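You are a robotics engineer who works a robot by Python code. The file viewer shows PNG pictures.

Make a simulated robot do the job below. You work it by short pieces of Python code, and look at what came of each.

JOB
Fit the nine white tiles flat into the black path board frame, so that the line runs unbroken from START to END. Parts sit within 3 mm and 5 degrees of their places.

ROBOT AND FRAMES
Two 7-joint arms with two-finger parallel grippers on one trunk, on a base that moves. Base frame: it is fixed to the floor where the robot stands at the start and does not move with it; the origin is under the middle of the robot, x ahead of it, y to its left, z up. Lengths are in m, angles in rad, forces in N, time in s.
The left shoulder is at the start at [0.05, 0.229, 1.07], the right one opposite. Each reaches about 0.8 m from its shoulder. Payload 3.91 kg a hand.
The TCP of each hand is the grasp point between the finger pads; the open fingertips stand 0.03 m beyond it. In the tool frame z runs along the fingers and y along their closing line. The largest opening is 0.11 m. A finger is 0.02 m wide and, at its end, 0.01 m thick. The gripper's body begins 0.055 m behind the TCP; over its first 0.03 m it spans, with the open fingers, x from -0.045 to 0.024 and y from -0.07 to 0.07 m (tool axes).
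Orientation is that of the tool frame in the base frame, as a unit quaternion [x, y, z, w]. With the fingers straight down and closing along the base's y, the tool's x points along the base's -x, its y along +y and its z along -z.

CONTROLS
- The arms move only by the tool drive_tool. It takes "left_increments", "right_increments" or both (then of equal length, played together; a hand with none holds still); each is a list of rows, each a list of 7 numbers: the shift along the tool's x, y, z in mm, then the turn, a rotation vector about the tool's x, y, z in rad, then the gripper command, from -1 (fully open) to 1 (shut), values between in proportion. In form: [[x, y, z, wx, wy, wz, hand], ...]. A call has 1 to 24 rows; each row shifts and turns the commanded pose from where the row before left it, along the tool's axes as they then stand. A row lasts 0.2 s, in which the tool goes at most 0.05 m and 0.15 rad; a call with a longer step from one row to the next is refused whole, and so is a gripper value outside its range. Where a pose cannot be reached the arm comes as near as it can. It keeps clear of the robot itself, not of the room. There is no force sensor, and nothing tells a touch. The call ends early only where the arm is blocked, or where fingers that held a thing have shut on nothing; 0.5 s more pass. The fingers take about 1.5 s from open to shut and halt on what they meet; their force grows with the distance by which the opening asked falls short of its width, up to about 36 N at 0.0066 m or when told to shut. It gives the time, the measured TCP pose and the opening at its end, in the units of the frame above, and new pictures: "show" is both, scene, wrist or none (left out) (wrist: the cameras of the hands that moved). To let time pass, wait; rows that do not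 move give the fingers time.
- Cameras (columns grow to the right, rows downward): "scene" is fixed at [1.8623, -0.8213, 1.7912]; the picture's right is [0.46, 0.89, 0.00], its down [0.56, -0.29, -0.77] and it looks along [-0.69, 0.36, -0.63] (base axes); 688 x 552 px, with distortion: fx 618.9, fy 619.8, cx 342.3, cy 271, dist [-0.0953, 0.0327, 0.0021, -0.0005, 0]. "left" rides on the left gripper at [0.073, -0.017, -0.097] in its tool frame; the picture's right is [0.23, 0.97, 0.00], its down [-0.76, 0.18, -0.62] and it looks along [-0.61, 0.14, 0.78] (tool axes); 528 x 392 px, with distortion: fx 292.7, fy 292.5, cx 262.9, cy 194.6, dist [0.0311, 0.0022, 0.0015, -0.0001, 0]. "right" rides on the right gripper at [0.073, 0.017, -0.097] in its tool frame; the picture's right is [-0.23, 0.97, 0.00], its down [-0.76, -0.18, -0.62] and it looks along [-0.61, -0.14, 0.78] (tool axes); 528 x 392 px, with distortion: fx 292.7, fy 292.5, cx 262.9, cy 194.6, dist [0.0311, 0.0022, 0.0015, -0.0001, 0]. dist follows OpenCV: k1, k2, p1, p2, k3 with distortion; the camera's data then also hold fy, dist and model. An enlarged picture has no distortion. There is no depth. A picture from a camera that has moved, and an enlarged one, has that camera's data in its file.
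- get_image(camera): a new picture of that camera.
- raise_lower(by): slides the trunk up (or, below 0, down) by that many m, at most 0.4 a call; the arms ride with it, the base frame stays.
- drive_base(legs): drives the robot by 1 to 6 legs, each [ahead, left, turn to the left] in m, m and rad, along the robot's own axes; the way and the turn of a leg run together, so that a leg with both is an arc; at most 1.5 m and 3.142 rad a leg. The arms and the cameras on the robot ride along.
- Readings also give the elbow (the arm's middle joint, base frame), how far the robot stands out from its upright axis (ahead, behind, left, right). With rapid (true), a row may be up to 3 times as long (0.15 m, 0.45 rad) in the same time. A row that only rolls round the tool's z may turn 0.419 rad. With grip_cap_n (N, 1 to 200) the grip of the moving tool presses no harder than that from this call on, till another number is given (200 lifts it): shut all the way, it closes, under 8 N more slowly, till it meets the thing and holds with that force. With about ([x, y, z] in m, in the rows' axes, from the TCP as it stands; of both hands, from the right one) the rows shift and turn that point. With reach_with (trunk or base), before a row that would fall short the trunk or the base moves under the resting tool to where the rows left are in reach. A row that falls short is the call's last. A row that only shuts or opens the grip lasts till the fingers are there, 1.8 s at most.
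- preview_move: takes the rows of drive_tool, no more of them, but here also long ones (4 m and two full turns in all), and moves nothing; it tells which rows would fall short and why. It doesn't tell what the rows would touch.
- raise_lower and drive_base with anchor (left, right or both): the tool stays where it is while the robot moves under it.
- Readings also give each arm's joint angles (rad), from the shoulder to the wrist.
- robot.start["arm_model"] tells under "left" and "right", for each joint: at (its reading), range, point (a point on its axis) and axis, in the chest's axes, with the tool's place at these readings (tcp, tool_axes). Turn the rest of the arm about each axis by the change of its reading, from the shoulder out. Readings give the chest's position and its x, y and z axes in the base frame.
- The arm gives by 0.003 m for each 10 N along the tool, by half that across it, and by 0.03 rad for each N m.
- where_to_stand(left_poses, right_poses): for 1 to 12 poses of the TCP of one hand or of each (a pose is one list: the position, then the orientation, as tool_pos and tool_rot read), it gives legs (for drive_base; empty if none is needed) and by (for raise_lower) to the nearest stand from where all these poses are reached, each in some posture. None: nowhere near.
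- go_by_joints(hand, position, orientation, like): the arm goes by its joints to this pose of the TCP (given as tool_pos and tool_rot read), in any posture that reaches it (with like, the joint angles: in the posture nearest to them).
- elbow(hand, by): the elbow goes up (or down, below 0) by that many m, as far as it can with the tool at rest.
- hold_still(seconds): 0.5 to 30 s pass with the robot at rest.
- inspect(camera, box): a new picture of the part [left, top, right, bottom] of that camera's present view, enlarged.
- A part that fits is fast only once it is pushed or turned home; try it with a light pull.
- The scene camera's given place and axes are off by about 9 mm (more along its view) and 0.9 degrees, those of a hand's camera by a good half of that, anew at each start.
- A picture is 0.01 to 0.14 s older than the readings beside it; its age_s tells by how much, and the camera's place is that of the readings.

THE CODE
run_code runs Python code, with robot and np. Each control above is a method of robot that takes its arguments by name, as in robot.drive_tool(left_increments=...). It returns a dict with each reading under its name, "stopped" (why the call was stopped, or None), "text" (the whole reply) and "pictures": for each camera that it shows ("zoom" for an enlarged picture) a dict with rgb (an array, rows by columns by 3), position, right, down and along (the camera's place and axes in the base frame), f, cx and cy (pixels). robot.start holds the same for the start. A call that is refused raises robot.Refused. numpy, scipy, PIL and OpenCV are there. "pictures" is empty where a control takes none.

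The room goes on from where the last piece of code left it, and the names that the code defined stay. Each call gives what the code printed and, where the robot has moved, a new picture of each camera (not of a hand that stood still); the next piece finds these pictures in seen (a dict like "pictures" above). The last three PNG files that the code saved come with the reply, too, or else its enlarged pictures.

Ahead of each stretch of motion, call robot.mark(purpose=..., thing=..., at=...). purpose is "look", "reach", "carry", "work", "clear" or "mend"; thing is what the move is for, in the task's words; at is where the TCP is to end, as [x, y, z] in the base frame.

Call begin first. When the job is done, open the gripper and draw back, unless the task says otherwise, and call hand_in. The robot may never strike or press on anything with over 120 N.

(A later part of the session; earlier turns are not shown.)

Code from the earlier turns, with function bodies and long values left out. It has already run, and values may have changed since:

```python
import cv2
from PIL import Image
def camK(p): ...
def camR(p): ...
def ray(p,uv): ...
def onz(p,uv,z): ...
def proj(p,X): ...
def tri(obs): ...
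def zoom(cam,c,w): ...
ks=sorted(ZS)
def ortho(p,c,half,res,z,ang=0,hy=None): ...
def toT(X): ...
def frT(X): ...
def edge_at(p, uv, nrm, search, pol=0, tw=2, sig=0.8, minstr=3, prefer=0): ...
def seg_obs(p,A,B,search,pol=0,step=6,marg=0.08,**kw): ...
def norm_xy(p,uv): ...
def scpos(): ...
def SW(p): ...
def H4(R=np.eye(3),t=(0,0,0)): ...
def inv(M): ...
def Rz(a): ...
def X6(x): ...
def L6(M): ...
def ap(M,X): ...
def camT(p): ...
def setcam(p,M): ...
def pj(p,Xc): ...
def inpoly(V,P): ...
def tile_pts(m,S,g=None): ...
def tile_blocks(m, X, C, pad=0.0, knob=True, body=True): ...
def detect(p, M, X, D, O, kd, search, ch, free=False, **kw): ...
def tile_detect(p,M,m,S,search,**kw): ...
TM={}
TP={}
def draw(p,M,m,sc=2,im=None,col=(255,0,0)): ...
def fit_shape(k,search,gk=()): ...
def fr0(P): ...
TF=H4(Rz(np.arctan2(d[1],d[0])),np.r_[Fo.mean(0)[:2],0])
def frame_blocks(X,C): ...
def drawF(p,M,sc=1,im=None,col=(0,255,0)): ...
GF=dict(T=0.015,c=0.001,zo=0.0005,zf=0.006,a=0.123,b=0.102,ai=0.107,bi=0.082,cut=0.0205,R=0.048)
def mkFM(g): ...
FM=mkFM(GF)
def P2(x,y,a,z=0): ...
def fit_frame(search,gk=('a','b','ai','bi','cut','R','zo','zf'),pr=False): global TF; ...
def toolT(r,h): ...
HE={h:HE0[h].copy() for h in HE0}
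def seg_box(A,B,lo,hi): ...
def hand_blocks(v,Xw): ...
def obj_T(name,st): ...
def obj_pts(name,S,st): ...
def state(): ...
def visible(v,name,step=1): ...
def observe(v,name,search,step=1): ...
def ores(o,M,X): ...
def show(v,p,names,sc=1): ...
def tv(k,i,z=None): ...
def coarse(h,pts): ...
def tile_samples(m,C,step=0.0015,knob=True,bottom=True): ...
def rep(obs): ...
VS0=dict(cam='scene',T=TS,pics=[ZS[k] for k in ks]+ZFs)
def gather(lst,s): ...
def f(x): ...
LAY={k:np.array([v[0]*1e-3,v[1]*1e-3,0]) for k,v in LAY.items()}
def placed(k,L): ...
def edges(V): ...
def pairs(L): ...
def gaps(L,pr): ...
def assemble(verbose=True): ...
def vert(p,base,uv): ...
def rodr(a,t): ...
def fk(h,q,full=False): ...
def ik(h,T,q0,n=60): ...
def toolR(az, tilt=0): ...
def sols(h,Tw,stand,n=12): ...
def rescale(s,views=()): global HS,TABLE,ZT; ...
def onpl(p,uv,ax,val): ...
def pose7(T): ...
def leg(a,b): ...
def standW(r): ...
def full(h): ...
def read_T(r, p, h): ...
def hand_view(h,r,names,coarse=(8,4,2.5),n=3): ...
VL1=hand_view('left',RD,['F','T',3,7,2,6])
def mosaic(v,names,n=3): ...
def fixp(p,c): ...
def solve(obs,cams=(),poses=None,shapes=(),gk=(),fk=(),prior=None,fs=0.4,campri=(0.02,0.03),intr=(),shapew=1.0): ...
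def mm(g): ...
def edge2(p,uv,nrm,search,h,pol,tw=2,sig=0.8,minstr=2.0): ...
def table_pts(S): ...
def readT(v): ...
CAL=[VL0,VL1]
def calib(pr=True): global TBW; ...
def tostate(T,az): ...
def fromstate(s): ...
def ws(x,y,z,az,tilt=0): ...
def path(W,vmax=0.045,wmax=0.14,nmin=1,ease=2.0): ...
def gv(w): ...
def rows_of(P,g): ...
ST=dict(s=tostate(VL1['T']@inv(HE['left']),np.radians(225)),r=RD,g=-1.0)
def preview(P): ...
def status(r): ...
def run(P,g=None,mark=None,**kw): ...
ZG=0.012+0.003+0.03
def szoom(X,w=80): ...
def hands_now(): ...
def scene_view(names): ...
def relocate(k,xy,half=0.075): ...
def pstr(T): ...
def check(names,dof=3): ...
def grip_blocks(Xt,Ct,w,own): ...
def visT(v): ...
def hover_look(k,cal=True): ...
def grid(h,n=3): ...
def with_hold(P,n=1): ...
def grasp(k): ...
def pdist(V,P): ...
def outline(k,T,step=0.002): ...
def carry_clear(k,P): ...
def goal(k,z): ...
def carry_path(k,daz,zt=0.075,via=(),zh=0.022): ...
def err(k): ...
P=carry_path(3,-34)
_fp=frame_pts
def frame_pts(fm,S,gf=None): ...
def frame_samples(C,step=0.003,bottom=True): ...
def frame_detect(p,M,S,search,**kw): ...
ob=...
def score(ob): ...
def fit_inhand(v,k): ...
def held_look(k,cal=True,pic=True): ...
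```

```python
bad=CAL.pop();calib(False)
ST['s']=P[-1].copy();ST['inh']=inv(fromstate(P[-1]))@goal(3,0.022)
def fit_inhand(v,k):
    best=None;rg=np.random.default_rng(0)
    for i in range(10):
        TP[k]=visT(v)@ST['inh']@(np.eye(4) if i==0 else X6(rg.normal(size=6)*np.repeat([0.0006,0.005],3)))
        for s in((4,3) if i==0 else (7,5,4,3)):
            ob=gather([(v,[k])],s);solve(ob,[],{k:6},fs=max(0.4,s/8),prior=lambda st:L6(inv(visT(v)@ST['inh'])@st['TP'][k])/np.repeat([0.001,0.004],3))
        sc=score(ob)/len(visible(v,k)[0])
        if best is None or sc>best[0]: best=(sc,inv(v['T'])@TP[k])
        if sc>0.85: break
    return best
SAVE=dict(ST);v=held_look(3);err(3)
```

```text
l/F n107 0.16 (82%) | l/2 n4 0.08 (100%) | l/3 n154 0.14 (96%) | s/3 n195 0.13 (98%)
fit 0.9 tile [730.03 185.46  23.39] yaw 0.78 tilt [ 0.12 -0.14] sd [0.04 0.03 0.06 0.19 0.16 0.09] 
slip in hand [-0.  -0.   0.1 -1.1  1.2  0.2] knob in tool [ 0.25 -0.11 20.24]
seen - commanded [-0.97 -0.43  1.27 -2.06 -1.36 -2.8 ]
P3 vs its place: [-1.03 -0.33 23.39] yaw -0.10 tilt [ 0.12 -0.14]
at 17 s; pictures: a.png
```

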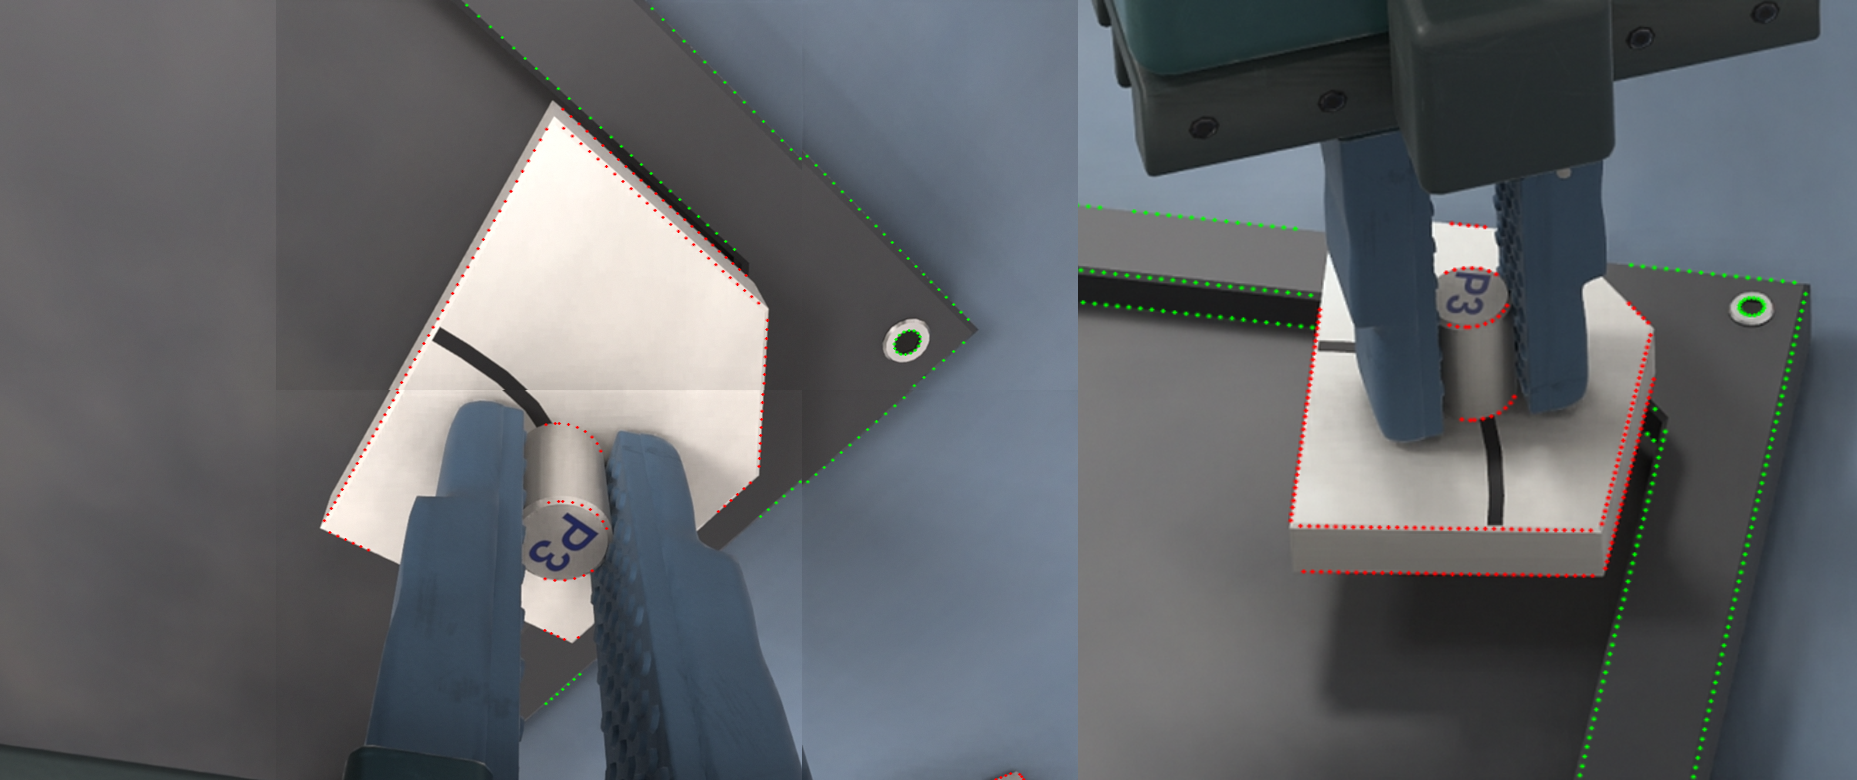

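```python
PLACED=[]
def gapinfo(k,T=None):
    X=outline(k,TP[k] if T is None else T,0.001);o={'F':round(float(-pdist(FM['i'],ap(inv(TF),X)[:,:2]).max()*1e3),2)}
    for j in PLACED:
        if j!=k:
            d=pdist(TM[j]['V'],ap(inv(TP[j]),X)[:,:2]).min()*1e3
            if d<5: o[j]=round(float(d),2)
    return o
def lower(k,z,off=(0,0,0),zv=0.0195,vmax=0.006):
    s0=ST['s'];s1=tostate(goal(k,z)@P2(off[0]*1e-3,off[1]*1e-3,np.radians(off[2]))@inv(ST['inh']),s0[3]);a=s1.copy();a[2]+=min(zv,TP[k][2,3])-z;b=(a+s1)/2;a[2]=(a[2]+s0[2])/2
    run(path([s0,a,b,s1],vmax=vmax),1.0,('carry','tile P%d'%k))
assemble()
lower(3,0.0066);SAVE=dict(ST);v=held_look(3,cal=False);err(3);print(gapinfo(3))
```

```text
gap frame, tile [0.4798 0.5084] res 0.030142148461059226
1 [-71.8149 -55.6761   0.1395] [(0, 6, 0.5, 0.5), (1, 6, 0.5, 0.6), (2, 6, 0.5, 0.6), (3, 6, 0.5, 0.5), (4, 2, 0.6, 0.5), (5, 2, 0.5, 0.5), (6, 2, 0.4, 0.4), (7, 2, 0.5, 1.0), (8, 0, 0.4, 0.4), (9, 0, 0.6, 0.6)]
2 [-69.7152   0.2075  -0.2088] [(0, 0, 0.4, 0.4), (1, 1, 1.0, 0.5), (2, 1, 0.4, 0.4), (3, 1, 0.5, 0.5), (4, 1, 0.5, 0.6), (5, 5, 0.5, 0.5), (6, 5, 0.5, 0.5), (7, 5, 0.5, 0.5), (8, 5, 0.5, 0.5), (9, 5, 0.5, 0.5), (10, 3, 0.7, 0.7)]
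3 [-65.6913  51.4077   0.8591] [(0, 0, 0.9, 0.8), (1, 0, 0.8, 0.8), (2, 0, 0.5, 0.5), (3, 2, 0.7, 0.7), (4, 4, 0.5, 0.6)]
4 [ 2.0675 59.8509  0.3855] [(0, 3, 0.6, 0.5), (1, 5, 0.5, 0.5), (2, 5, 0.6, 0.5), (3, 5, 0.5, 0.5), (4, 5, 0.5, 0.5), (5, 9, 0.5, 0.5), (6, 9, 0.4, 0.5), (7, 9, 0.5, 0.5), (8, 9, 0.4, 0.5), (9, 9, 0.5, 0.8), (10, 0, 0.4, 0.4)]
5 [-2.0262  5.992  -0.9489] [(0, 6, 0.5, 0.6), (1, 6, 0.6, 0.6), (2, 6, 0.5, 0.5), (3, 6, 1.0, 0.9), (4, 6, 0.5, 0.5), (5, 8, 0.6, 0.5), (6, 8, 0.5, 0.6), (7, 8, 0.5, 0.5), (8, 8, 0.5, 0.5), (9, 4, 0.5, 0.5), (10, 4, 0.5, 0.5), (11, 4, 0.5, 0.6), (12, 4, 0.5, 0.5), (13, 2, 0.5, 0.5), (14, 2, 0.5, 0.5), (15, 2, 0.5, 0.5), (16, 2, 0.5, 0.5), (17, 2, 0.5, 0.5)]
6 [ -1.9498 -51.7706  -0.3676] [(0, 5, 0.5, 0.5), (1, 5, 0.9, 1.0), (2, 5, 0.5, 0.5), (3, 5, 0.6, 0.6), (4, 5, 0.6, 0.5), (5, 1, 0.5, 0.5), (6, 1, 0.6, 0.5), (7, 1, 0.6, 0.5), (8, 1, 0.5, 0.5), (9, 0, 0.5, 0.5), (10, 7, 0.5, 0.4)]
7 [ 63.8107 -45.8069   1.7741] [(0, 8, 0.5, 0.5), (1, 6, 0.4, 0.5), (2, 0, 0.5, 0.5), (3, 0, 0.5, 0.5), (4, 0, 0.5, 0.4), (5, 0, 0.4, 0.4), (6, 0, 0.5, 0.5), (7, 0, 0.5, 0.5), (8, 0, 0.5, 0.5), (9, 0, 0.5, 0.5)]
8 [71.6601  3.9515 -1.3869] [(0, 0, 0.5, 0.5), (1, 9, 0.5, 0.5), (2, 9, 0.5, 0.5), (3, 9, 0.5, 0.5), (4, 9, 0.5, 0.5), (5, 9, 0.5, 0.4), (6, 5, 0.5, 0.5), (7, 5, 0.5, 0.5), (8, 5, 0.6, 0.5), (9, 5, 0.5, 0.6), (10, 7, 0.5, 0.5)]
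9 [75.8379 57.8341 -0.7268] [(0, 0, 0.4, 0.4), (1, 4, 0.8, 0.5), (2, 4, 0.5, 0.4), (3, 4, 0.5, 0.5), (4, 4, 0.5, 0.4), (5, 4, 0.5, 0.5), (6, 8, 0.4, 0.5), (7, 8, 0.5, 0.5), (8, 8, 0.5, 0.5), (9, 8, 0.5, 0.4), (10, 8, 0.5, 0.5), (11, 0, 0.5, 0.4)]
t 18.2 stopped None tcpW [0.7302 0.1853 0.0503] az,tilt [205.6  -0.4] w 0.014 q [1.775, 0.717, -1.831, 1.407, 1.744, -1.466, 0.323] elbowW [0.433 0.13  0.264] chest z 1.0702
l/F n111 0.28 (91%) | l/3 n126 0.09 (97%) | s/3 n164 0.15 (98%)
fit 0.87 tile [730.57 186.29   6.31] yaw 0.89 tilt [-0.42 -0.1 ] sd [0.04 0.04 0.05 0.23 0.18 0.1 ] 
slip in hand [ 0.  -0.  -0.1 -3.3 -0.6 -0.2] knob in tool [ 0.24 -0.11 20.29]
seen - commanded [-0.8   0.3  -0.21  0.36 -8.09 -1.66]
P3 vs its place: [-0.48  0.49  6.31] yaw 0.01 tilt [-0.42 -0.09]
{'F': -0.01}
at 18 s; pictures: scene, left, a.png
```

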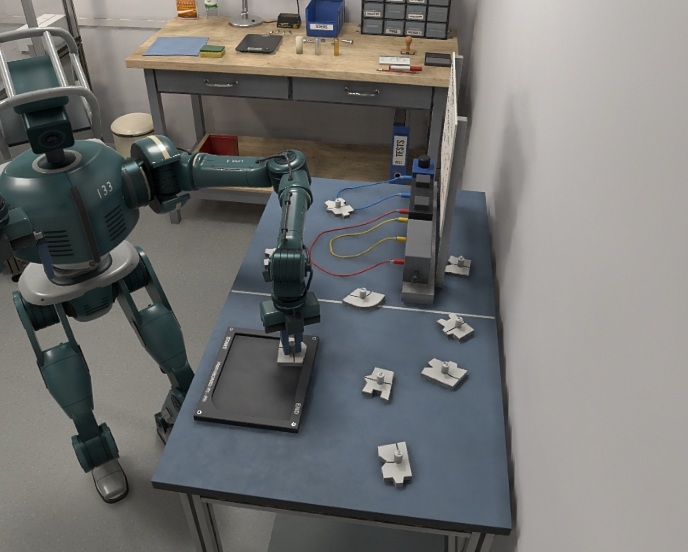

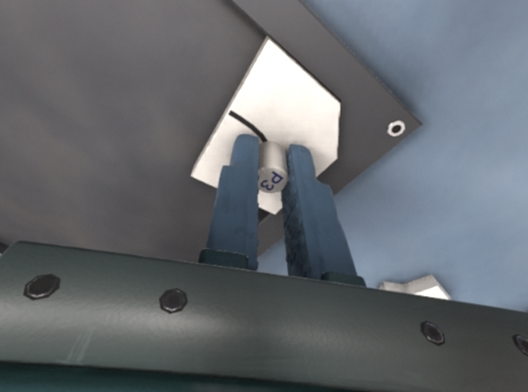

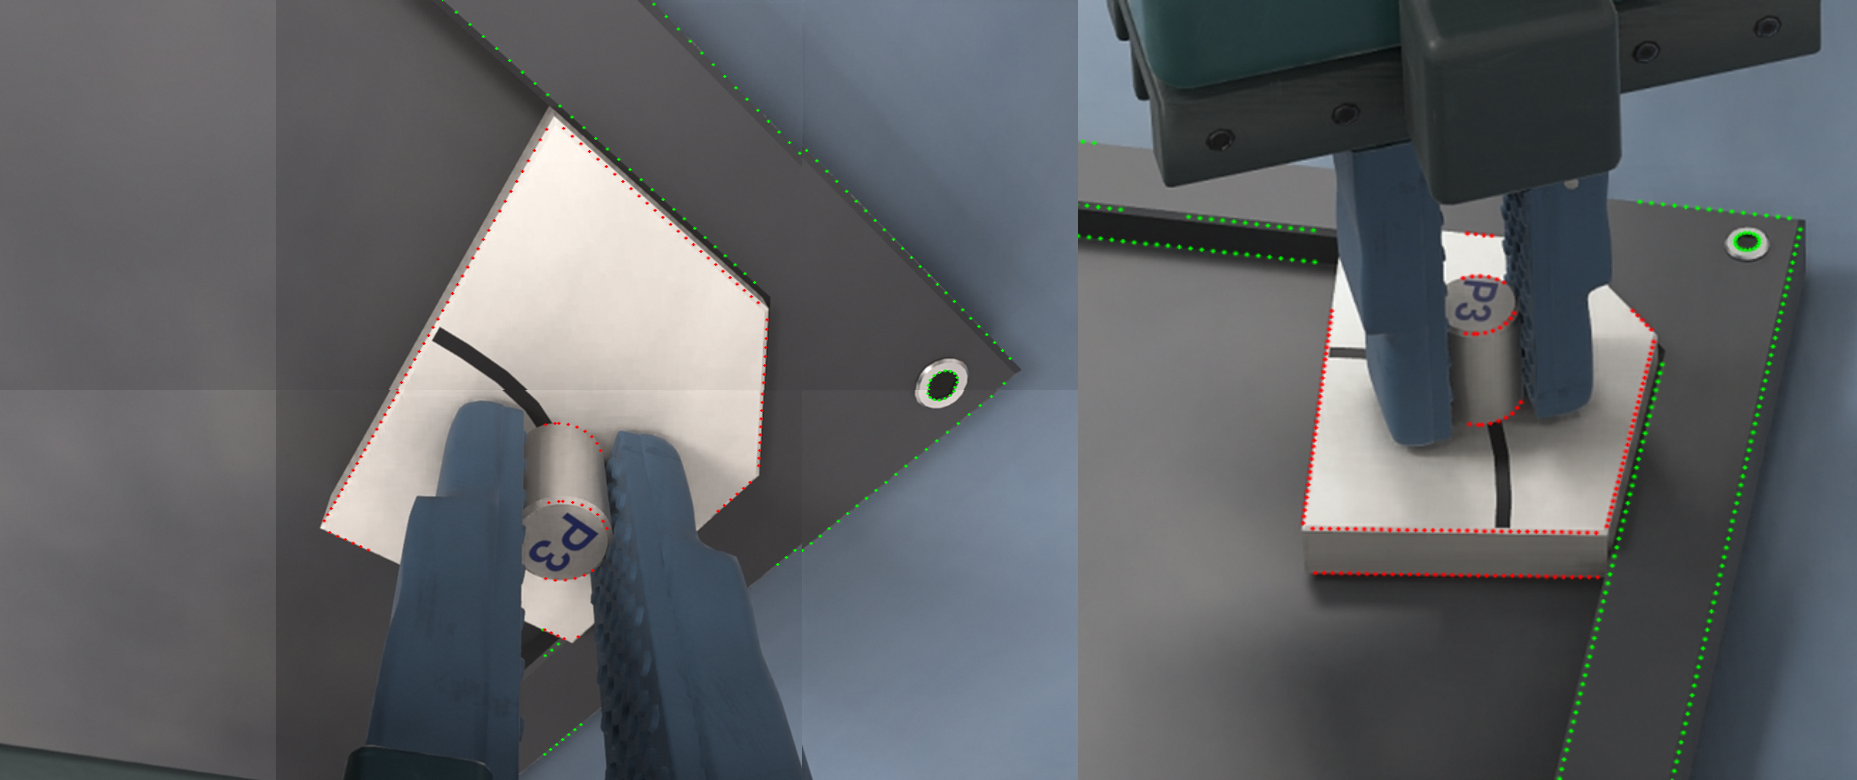

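```python
def release_to(k,kn,az,tilt=0,via=(),up=0.07,zh=0.035):
    s0=ST['s'];a=s0.copy();a[2]+=up;xy=TP[kn][:2,3];s1=ws(*xy,ZG+zh,az,tilt);b=s1.copy();b[2]+=0.04
    P=path([s0,a,*via,b,s1],ease=2.5);t=preview(P);print(len(P)-1,t);assert t.startswith('every')
    a2=s0.copy();a2[2]+=0.03
    run(np.array([s0,s0]),gv(0.028),('clear','tile P%d'%k,a2[:3]));PLACED.append(k)
    T=TP[k];TP[k]=P2(T[0,3],T[1,3],np.arctan2(T[1,0],T[0,0]),0.006)
    run(P,[gv(0.028)]*2+[gv(0.042)]*(len(P)-3),('reach','tile P%d'%kn,[*xy,ZG]))
def check_placed(names,dof=3):
    vs=scene_view(names)
    for s in (5,3): ob=gather([(vs,names)],s);solve(ob,[],{k:dof for k in names})
    rep(ob)
    for k in names: err(k);print('   gaps',gapinfo(k))
    return vs
def framepic(): 
    p=szoom(ap(TF,[0,0,0.012]),140);Image.fromarray(p['rgb']).save('f.png');return p
release_to(3,7,275);check_placed([3]);v=hover_look(7);framepic()
```

```text
12 every row is in reach
t 19.2 stopped None tcpW [0.7302 0.1852 0.0504] az,tilt [205.6  -0.4] w 0.0286 q [1.775, 0.717, -1.831, 1.407, 1.744, -1.468, 0.325] elbowW [0.433 0.13  0.264] chest z 1.0702
t 22.4 stopped None tcpW [0.5347 0.3112 0.0779] az,tilt [274.9   0.5] w 0.0418 q [1.908, 1.134, -1.906, 1.304, 1.721, -1.585, 1.019] elbowW [0.303 0.119 0.265] chest z 1.0697
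s/3 n254 0.13 (97%)
P3 vs its place: [-0.41  0.26  6.  ] yaw 0.05 tilt [0. 0.]
   gaps {'F': 0.07}
l/7 n196 0.12 (95%)
s/7 n238 0.06 (98%) | l/7 n196 0.12 (95%)
tile moved [-0.   0.   0.   0.   0.   0.2] sd [0.39 0.33 0.1  0.18 0.21 0.2 ]
seen - commanded [ 1.4 -1.5 -0.8 -1.2  8.6  0.5] HE [ 0.0715 -0.0206 -0.0919] TBW [ 0.3309 -0.2159  0.8497 -0.6185]
at 22 s; pictures: scene, left, f.png
```

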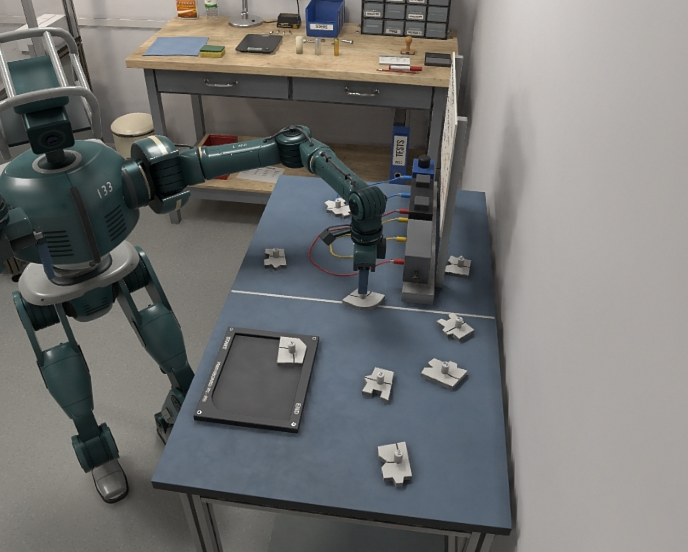

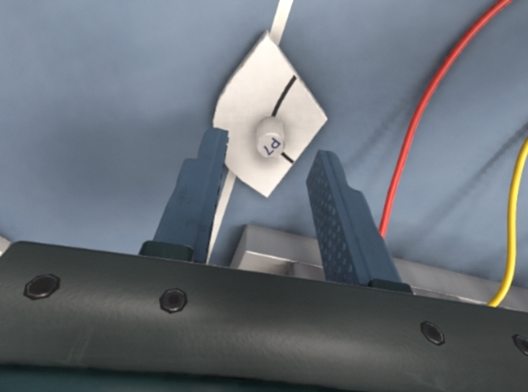

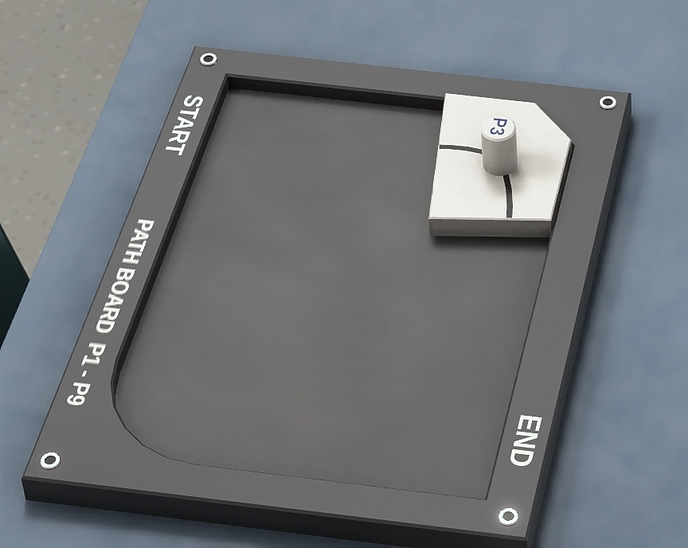

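```python
grasp(7);assert 0.012<ST['r']['left_grip_width']<0.016
SAVE=dict(ST);v=held_look(7,cal=False,pic=False);assert abs(TP[7][2,3])<0.001
P=carry_path(7,-67);assert carry_clear(7,P)[0]>0.012
run(P,1.0,('carry','tile P7',(goal(7,0.006)@inv(ST['inh']))[:3,3]));SAVE=dict(ST);v=held_look(7);err(7);print(gapinfo(7))
```

```text
t 24.9 stopped None tcpW [0.5336 0.3134 0.0439] az,tilt [275.   0.] w 0.0137 q [1.836, 1.145, -1.911, 1.318, 1.7, -1.504, 1.023] elbowW [0.301 0.12  0.249] chest z 1.0697
l/7 n141 0.08 (99%) | s/7 n218 0.05 (99%)
fit 0.91 tile [534.56 312.19  -0.2 ] yaw 69.03 tilt [-0.05  0.03] sd [0.38 0.81 0.78 0.21 0.18 0.25] 
slip in hand [ 0.  -0.1 -0.4 -1.3 -0.9  1. ] knob in tool [ 0.02 -0.03 21.36]
seen - commanded [ 0.72  0.1   0.16 -0.33  0.83 -0.74]
rows 14 az 207.7 knob clearance (np.float64(0.0327), 3) every row is in reach
t 28.1 stopped None tcpW [0.8613 0.0906 0.0654] az,tilt [208.1   0. ] w 0.0137 q [1.754, 0.279, -1.778, 1.131, 1.791, -1.508, 0.532] elbowW [0.562 0.083 0.271] chest z 1.0705
l/F n270 0.11 (100%) | l/T n17 0.17 (100%) | l/3 n33 0.11 (100%) | l/7 n142 0.20 (98%) | s/7 n226 0.11 (97%)
fit 0.9 tile [861.1   91.19  21.19] yaw 2.13 tilt [ 0.04 -0.23] sd [0.05 0.03 0.05 0.18 0.18 0.07] 
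slip in hand [-0.  -0.   0.1 -0.3  0.4  1.1] knob in tool [ 0.06 -0.01 21.28]
seen - commanded [ 0.68  2.47 -1.07  5.36 -1.68 -3.73]
P7 vs its place: [ 0.59  2.54 21.19] yaw 0.33 tilt [ 0.03 -0.23]
{'F': 0.01}
at 28 s; pictures: scene, left, a.png
```

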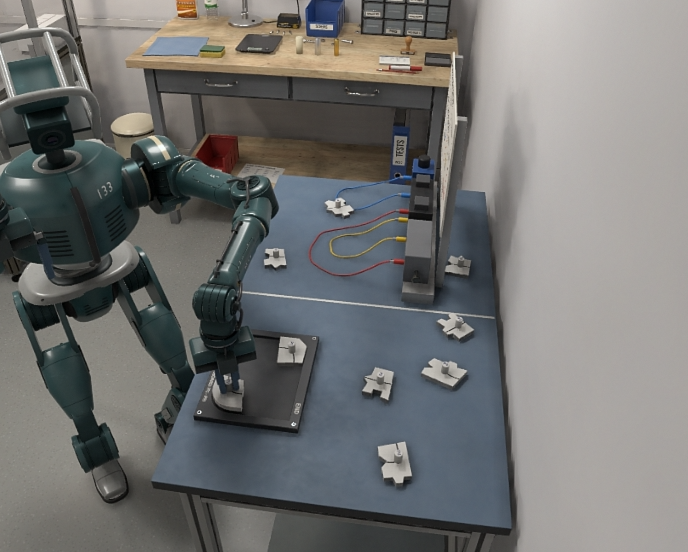

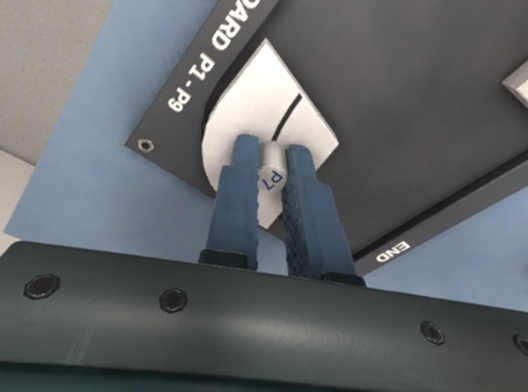

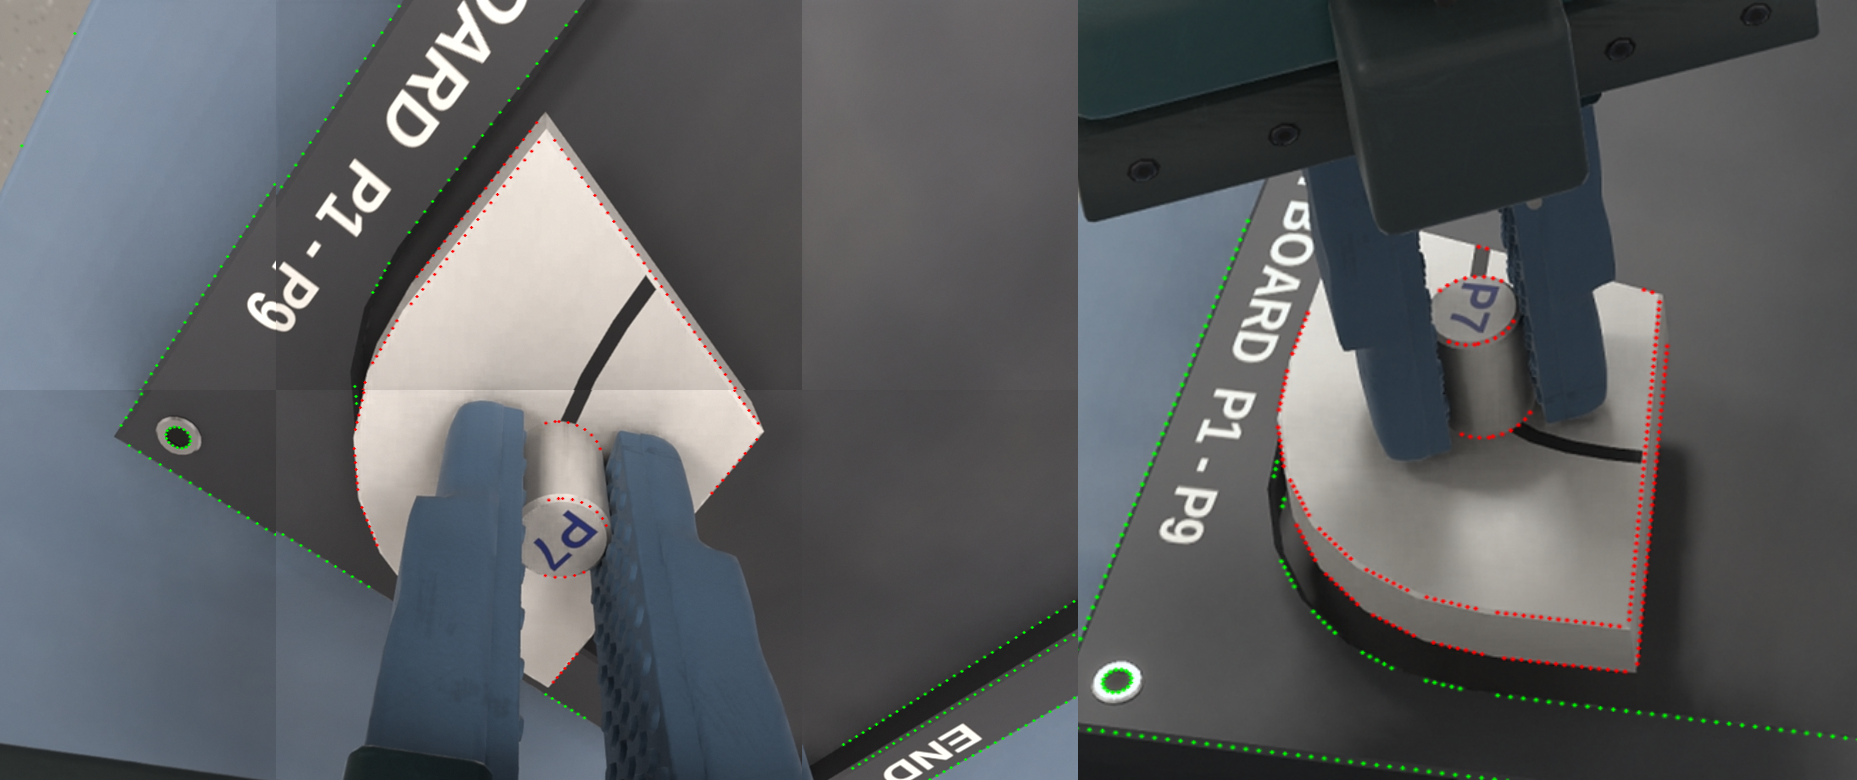

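```python
lower(7,0.0066,(0.1,-0.1,0));SAVE=dict(ST);v=held_look(7,cal=False);err(7);print(gapinfo(7))
```

```text
t 29.5 stopped None tcpW [0.8609 0.0886 0.0508] az,tilt [207.6   0. ] w 0.0137 q [1.73, 0.284, -1.782, 1.152, 1.773, -1.485, 0.539] elbowW [0.563 0.085 0.262] chest z 1.0705
l/F n233 0.09 (100%) | l/T n16 0.07 (100%) | l/3 n4 0.76 (100%) | l/7 n143 0.15 (86%) | s/7 n181 0.07 (99%)
fit 0.88 tile [859.99  88.97   6.65] yaw 1.63 tilt [ 0.07 -0.33] sd [0.06 0.03 0.05 0.19 0.19 0.07] 
slip in hand [ 0.   0.  -0.1  1.9  0.3 -0.9] knob in tool [ 0.18 -0.1  21.16]
seen - commanded [-0.69  0.25  0.11 -1.88 -0.95 -3.86]
P7 vs its place: [-0.59  0.35  6.65] yaw -0.16 tilt [ 0.06 -0.33]
{'F': 0.85}
at 30 s; pictures: scene, left, a.png
```

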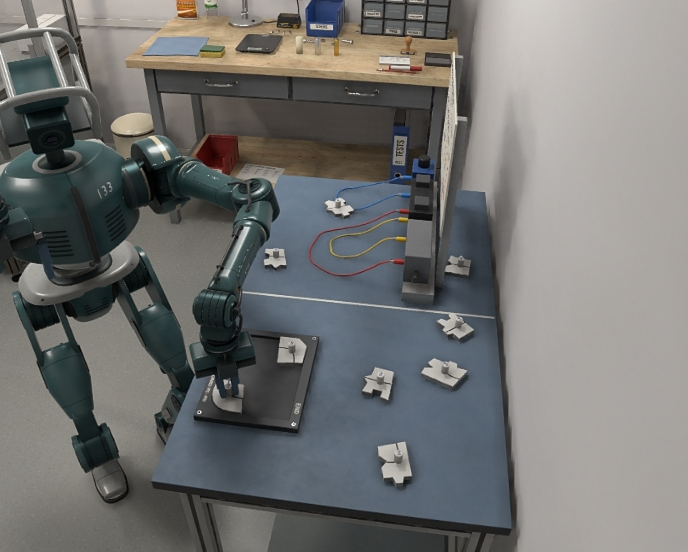

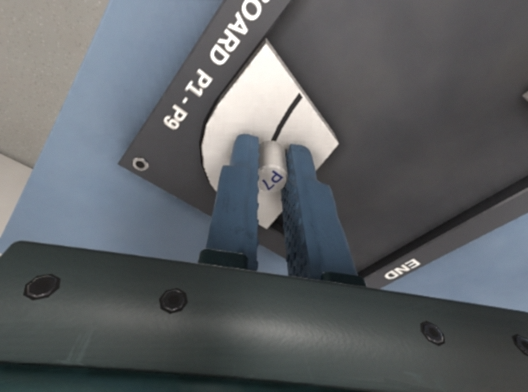

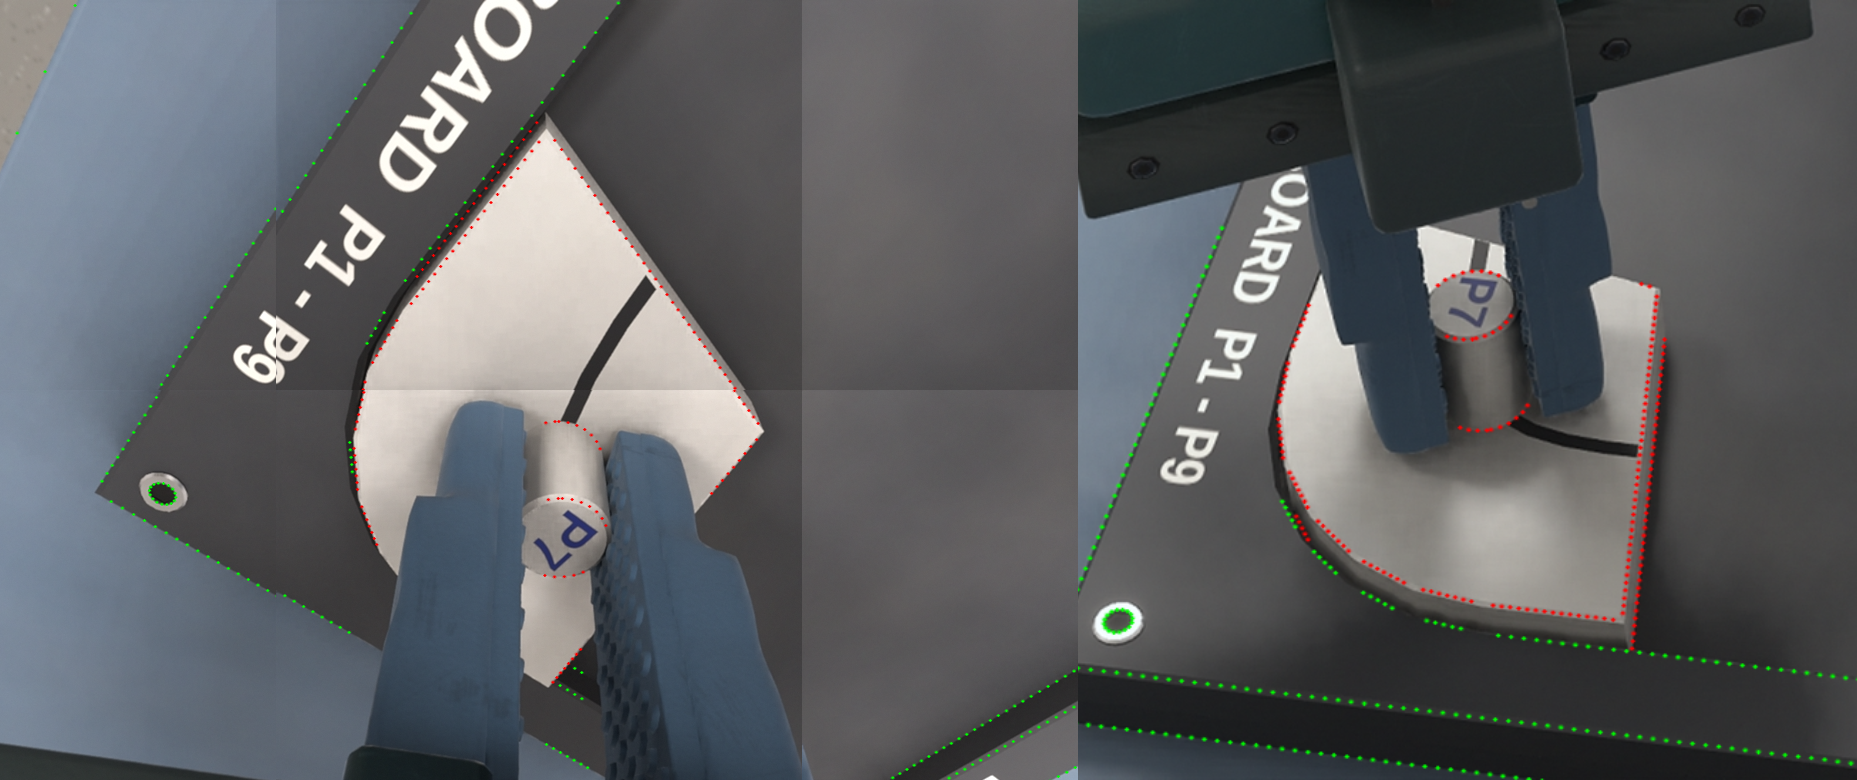

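```python
def nudge(k,z,off=(0,0,0),n=2,purpose='carry',rot=1.0):
    s0=ST['s'];G=goal(k,z)@P2(off[0]*1e-3,off[1]*1e-3,np.radians(off[2]));d=L6(inv(TP[k])@G);d[3:5]*=rot
    s1=tostate(TP[k]@X6(d)@inv(ST['inh']),s0[3]);print('nudge',((s1-s0)*1e3).round(2)[:6])
    run(np.linspace(s0,s1,n+1),1.0,(purpose,'tile P%d'%k))
def look(k,cal=False,pic=True):
    global SAVE
    SAVE=dict(ST);held_look(k,cal,pic);E=err(k);print(gapinfo(k));return E
nudge(7,0.0061,(0.45,-0.45,0));look(7)
```

```text
nudge [ 1.01 -0.51 -0.55  2.8   1.52  5.71]
t 30.2 stopped None tcpW [0.861  0.089  0.0504] az,tilt [207.6   0.1] w 0.0137 q [1.726, 0.283, -1.778, 1.143, 1.778, -1.487, 0.532] elbowW [0.561 0.088 0.263] chest z 1.0705
l/F n226 0.10 (100%) | l/T n15 0.04 (100%) | l/7 n122 0.18 (97%) | s/7 n178 0.09 (98%)
fit 0.9 tile [860.85  88.35   6.16] yaw 1.67 tilt [0.04 0.11] sd [0.06 0.03 0.05 0.21 0.2  0.08] 
slip in hand [ 0.   0.  -0.1  1.4  0.9  0.5] knob in tool [ 0.15 -0.09 21.26]
seen - commanded [-0.22  0.25  0.16 -2.61  1.29  3.09]
P7 vs its place: [ 0.25 -0.3   6.16] yaw -0.12 tilt [0.04 0.11]
{'F': 0.03}
at 30 s; pictures: scene, a.png
```

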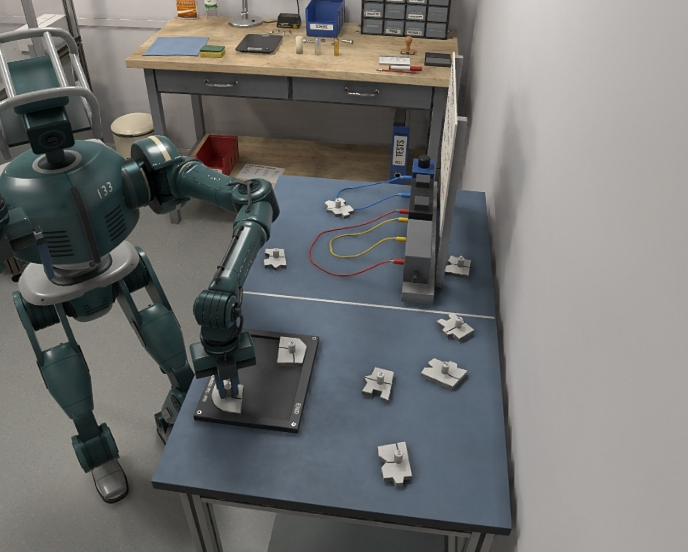

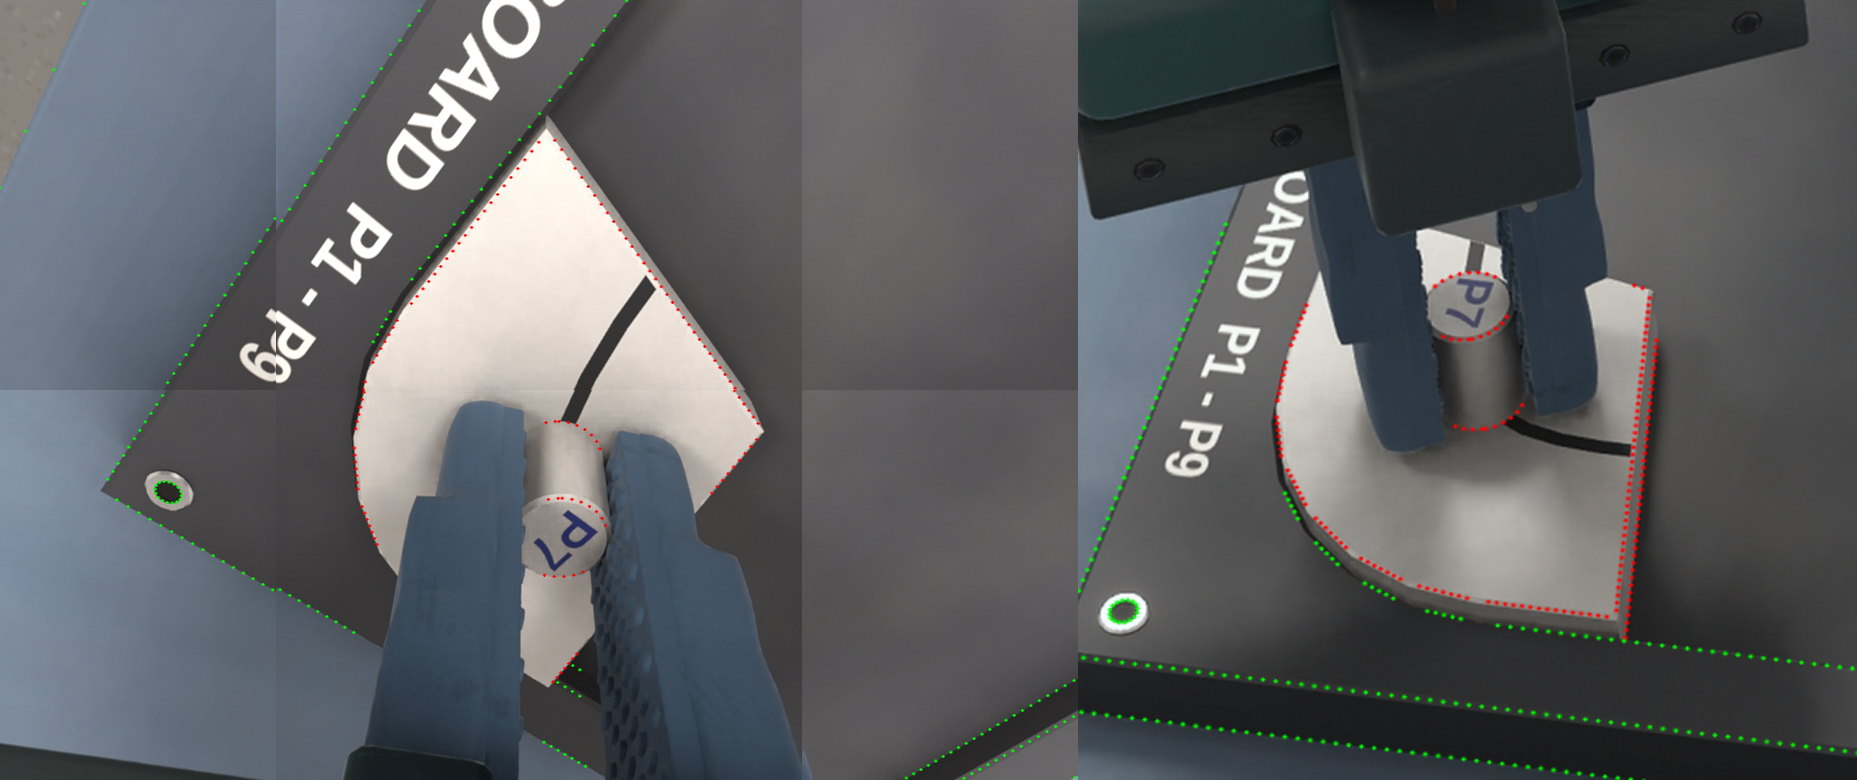

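```python
release_to(7,8,305);check_placed([7,3]);v=hover_look(8);framepic()
```

```text
15 every row is in reach
t 30.8 stopped None tcpW [0.8611 0.0889 0.0504] az,tilt [207.6   0.1] w 0.0287 q [1.726, 0.283, -1.778, 1.143, 1.777, -1.485, 0.534] elbowW [0.562 0.085 0.264] chest z 1.0705
t 34.3 stopped None tcpW [0.4159 0.0816 0.0804] az,tilt [305.    0.1] w 0.0417 q [2.112, 1.866, -1.81, 2.388, 1.674, -1.873, 1.953] elbowW [ 0.143 -0.004  0.175] chest z 1.0703
s/7 n264 0.09 (96%) | s/3 n253 0.13 (97%)
P7 vs its place: [ 0.33 -0.33  6.  ] yaw -0.17 tilt [0. 0.]
   gaps {'F': -0.04}
P3 vs its place: [-0.41  0.27  6.  ] yaw 0.04 tilt [0. 0.]
   gaps {'F': 0.06}
l/T n25 0.10 (96%) | l/8 n275 0.20 (91%)
s/8 n235 0.10 (97%) | l/8 n274 0.13 (90%)
tile moved [-0.1 -0.1  0.   0.   0.  -4.2] sd [0.27 0.29 0.13 0.16 0.12 0.13]
seen - commanded [ 1.9 -1.3 -0.  -0.5 -1.   1.3] HE [ 0.072  -0.0206 -0.0924] TBW [ 0.3307 -0.2156  0.8502 -0.6194]
at 34 s; pictures: scene, left, f.png
```

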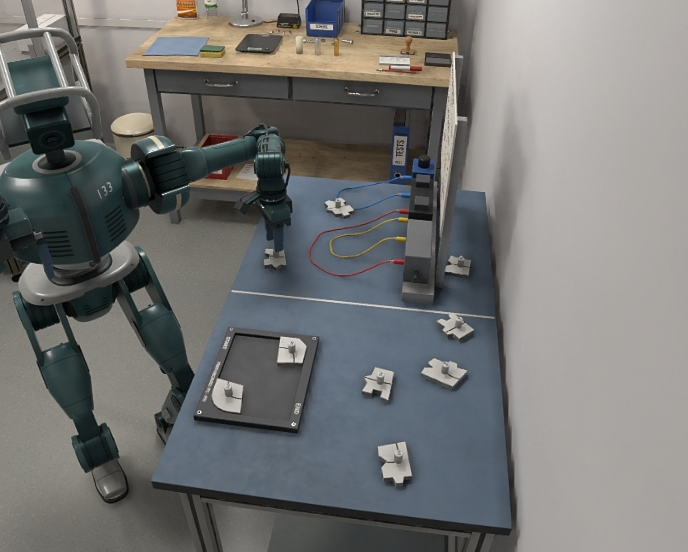

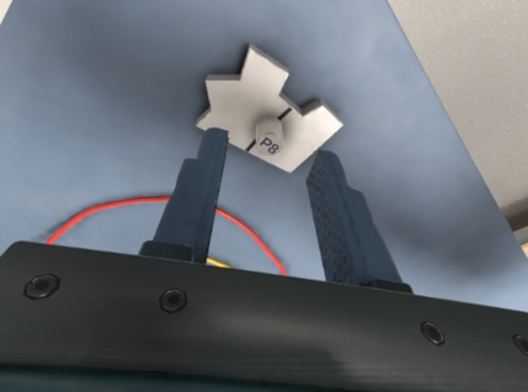

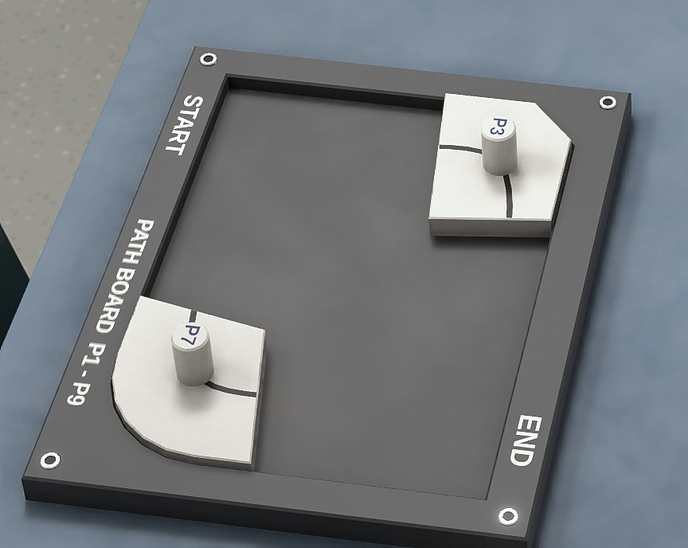

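```python
def carry_path(k,daz,zt=0.075,via=(),zh=0.022,aw=(0,1),**kw):
    s0=ST['s'];s1=tostate(goal(k,zh)@inv(ST['inh']),s0[3]+np.radians(daz));a=s0.copy();a[2]+=zt;b=s1.copy();b[2]+=zt-zh
    a[3]=s0[3]+aw[0]*(s1[3]-s0[3]);b[3]=s0[3]+aw[1]*(s1[3]-s0[3])
    P=path([s0,a,*via,b,s1],**{**dict(vmax=0.04,ease=2.5),**kw});print('rows',len(P)-1,'az',np.degrees(s1[3]).round(1),'knob clearance',carry_clear(k,P));ST['pv']=preview(P);print(ST['pv']);return P
def pick(k):
    global SAVE
    grasp(k);assert 0.012<ST['r']['left_grip_width']<0.016
    SAVE=dict(ST);s=ST['s'].copy();held_look(k,cal=False,pic=False);assert abs(TP[k][2,3])<0.002
def carry(k,P):
    assert carry_clear(k,P)[0]>0.010 and ST['pv'].startswith('every')
    run(P,1.0,('carry','tile P%d'%k,(goal(k,0.006)@inv(ST['inh']))[:3,3]));look(k,True)
pick(8)
P=carry_path(8,-187,aw=(0.2,0.9),wmax=0.1495,ease=2.0);carry(8,P)
```

```text
t 36.8 stopped None tcpW [0.4158 0.0822 0.0437] az,tilt [304.8   0.1] w 0.0137 q [2.032, 1.901, -1.881, 2.402, 1.567, -1.765, 1.918] elbowW [ 0.135 -0.013  0.177] chest z 1.0703
l/T n16 0.09 (100%) | l/8 n188 0.17 (97%) | s/8 n194 0.10 (100%)
fit 0.81 tile [415.55  83.29  -0.1 ] yaw -174.44 tilt [-0.    0.05] sd [0.94 0.14 0.73 0.22 0.21 0.1 ] 
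slip in hand [ 0.1 -0.6 -0.  -0.   0.  -7.3] knob in tool [-0.55 -0.18 21.01]
seen - commanded [-0.02 -0.6  -0.1  -1.17  0.7  -0.52]
rows 24 az 118.0 knob clearance (np.float64(0.018), 7)
every row is in reach
t 42.0 stopped None tcpW [0.8664 0.142  0.0645] az,tilt [118.1  -0.2] w 0.0137 q [1.693, 0.244, -1.705, 0.89, 1.731, -1.564, -1.229] elbowW [0.572 0.077 0.254] chest z 1.0701
l/F n255 0.10 (100%) | l/T n20 0.10 (100%) | l/7 n139 0.18 (97%) | l/8 n187 0.22 (95%) | s/8 n160 0.09 (99%)
fit 0.78 tile [867.03 141.04  20.25] yaw -1.24 tilt [-0.01  0.16] sd [0.04 0.03 0.05 0.18 0.17 0.08] 
slip in hand [ 0.  -0.  -0.1  1.2 -0.4  0.1] knob in tool [-0.61 -0.17 21.1 ]
seen - commanded [-1.4   2.88 -1.66  2.01 -3.52  1.95]
P8 vs its place: [-1.45  2.61 20.25] yaw 0.13 tilt [-0.02  0.16]
{'F': 1.88, 7: 3.58}
at 42 s; pictures: scene, left, a.png
```

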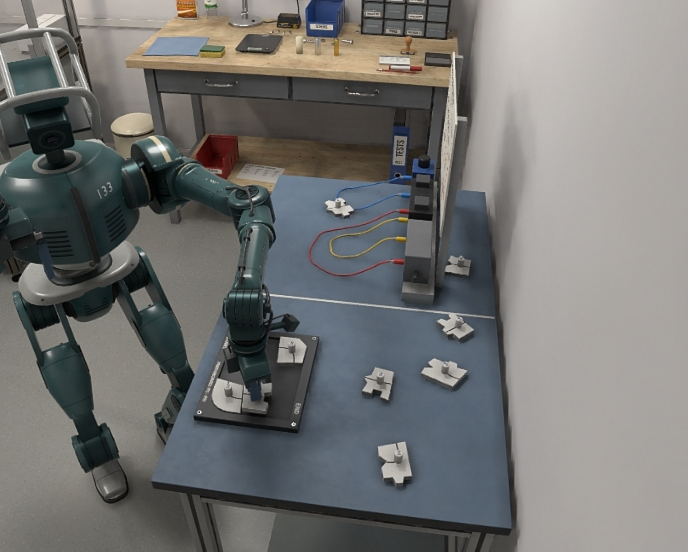

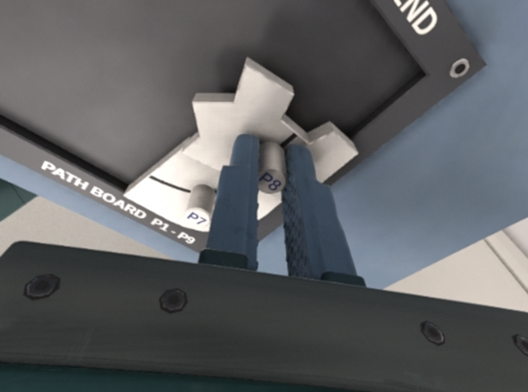

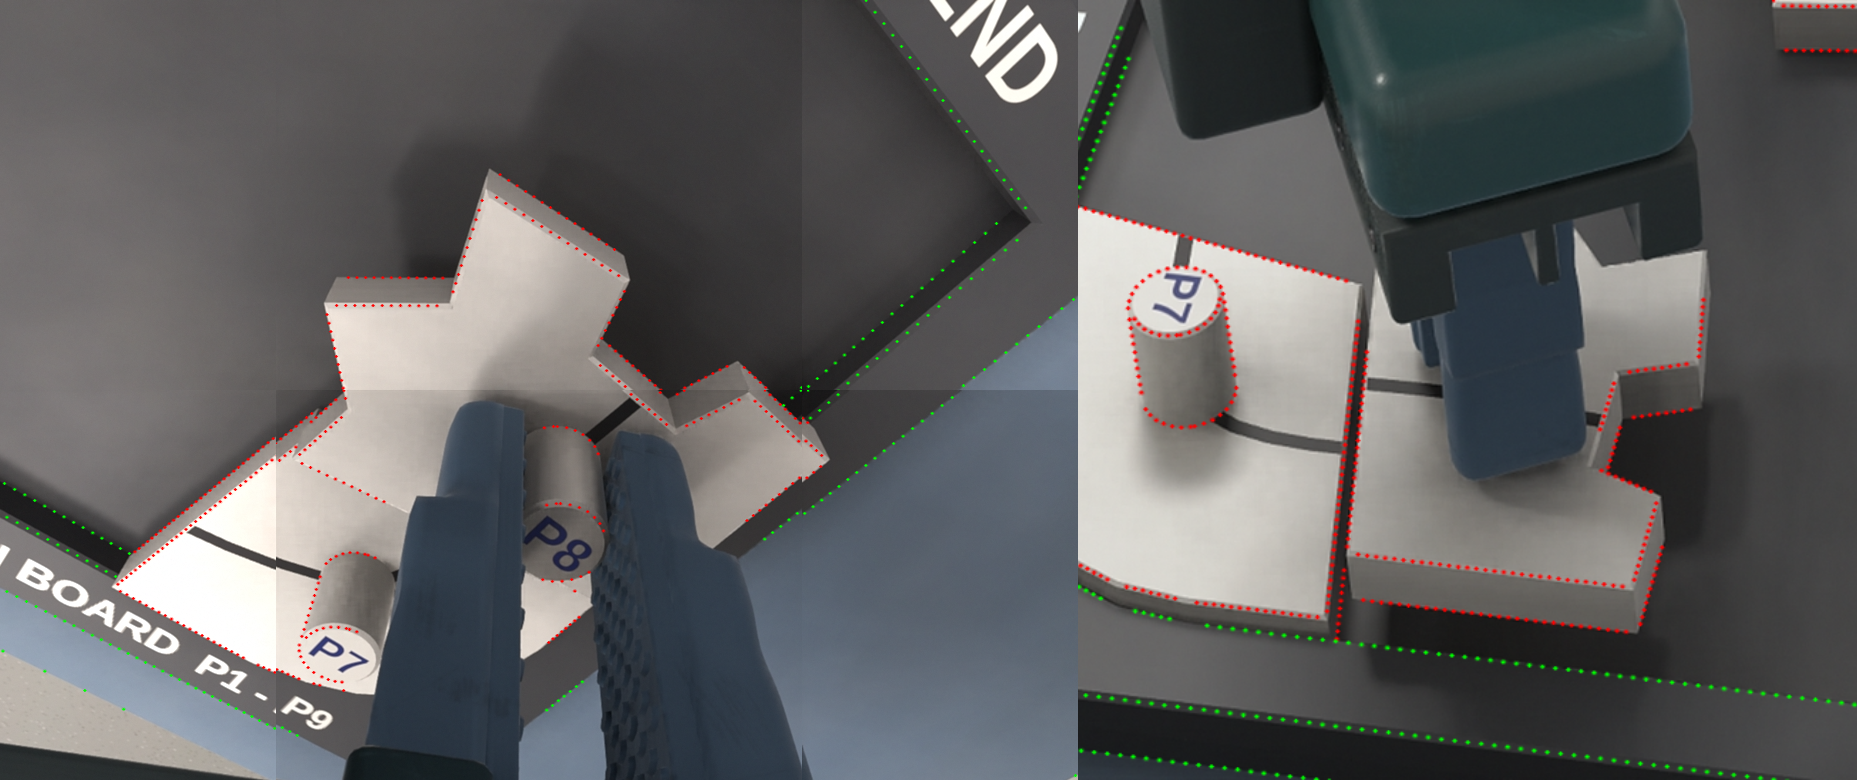

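```python
lower(8,0.0066,(0.15,-0.2,0));look(8)
```

```text
t 43.4 stopped None tcpW [0.8664 0.1395 0.0514] az,tilt [118.2  -0.2] w 0.0137 q [1.686, 0.243, -1.745, 0.902, 1.752, -1.525, -1.216] elbowW [0.574 0.079 0.253] chest z 1.0709
l/F n235 0.12 (100%) | l/T n11 0.62 (100%) | l/7 n137 0.44 (79%) | l/8 n189 0.15 (97%) | s/8 n128 0.07 (100%)
fit 0.83 tile [868.11 137.99   7.48] yaw -1.16 tilt [-0.08  0.09] sd [0.04 0.03 0.05 0.18 0.16 0.08] 
slip in hand [-0.1  0.   0.1  1.   0.4  0.3] knob in tool [-0.58 -0.25 20.97]
seen - commanded [-0.48 -0.14  0.75  3.26 -3.02 -0.41]
P8 vs its place: [-0.3  -0.41  7.48] yaw 0.21 tilt [-0.08  0.08]
{'F': 0.78, 7: 0.33}
at 43 s; pictures: scene, left, a.png
```

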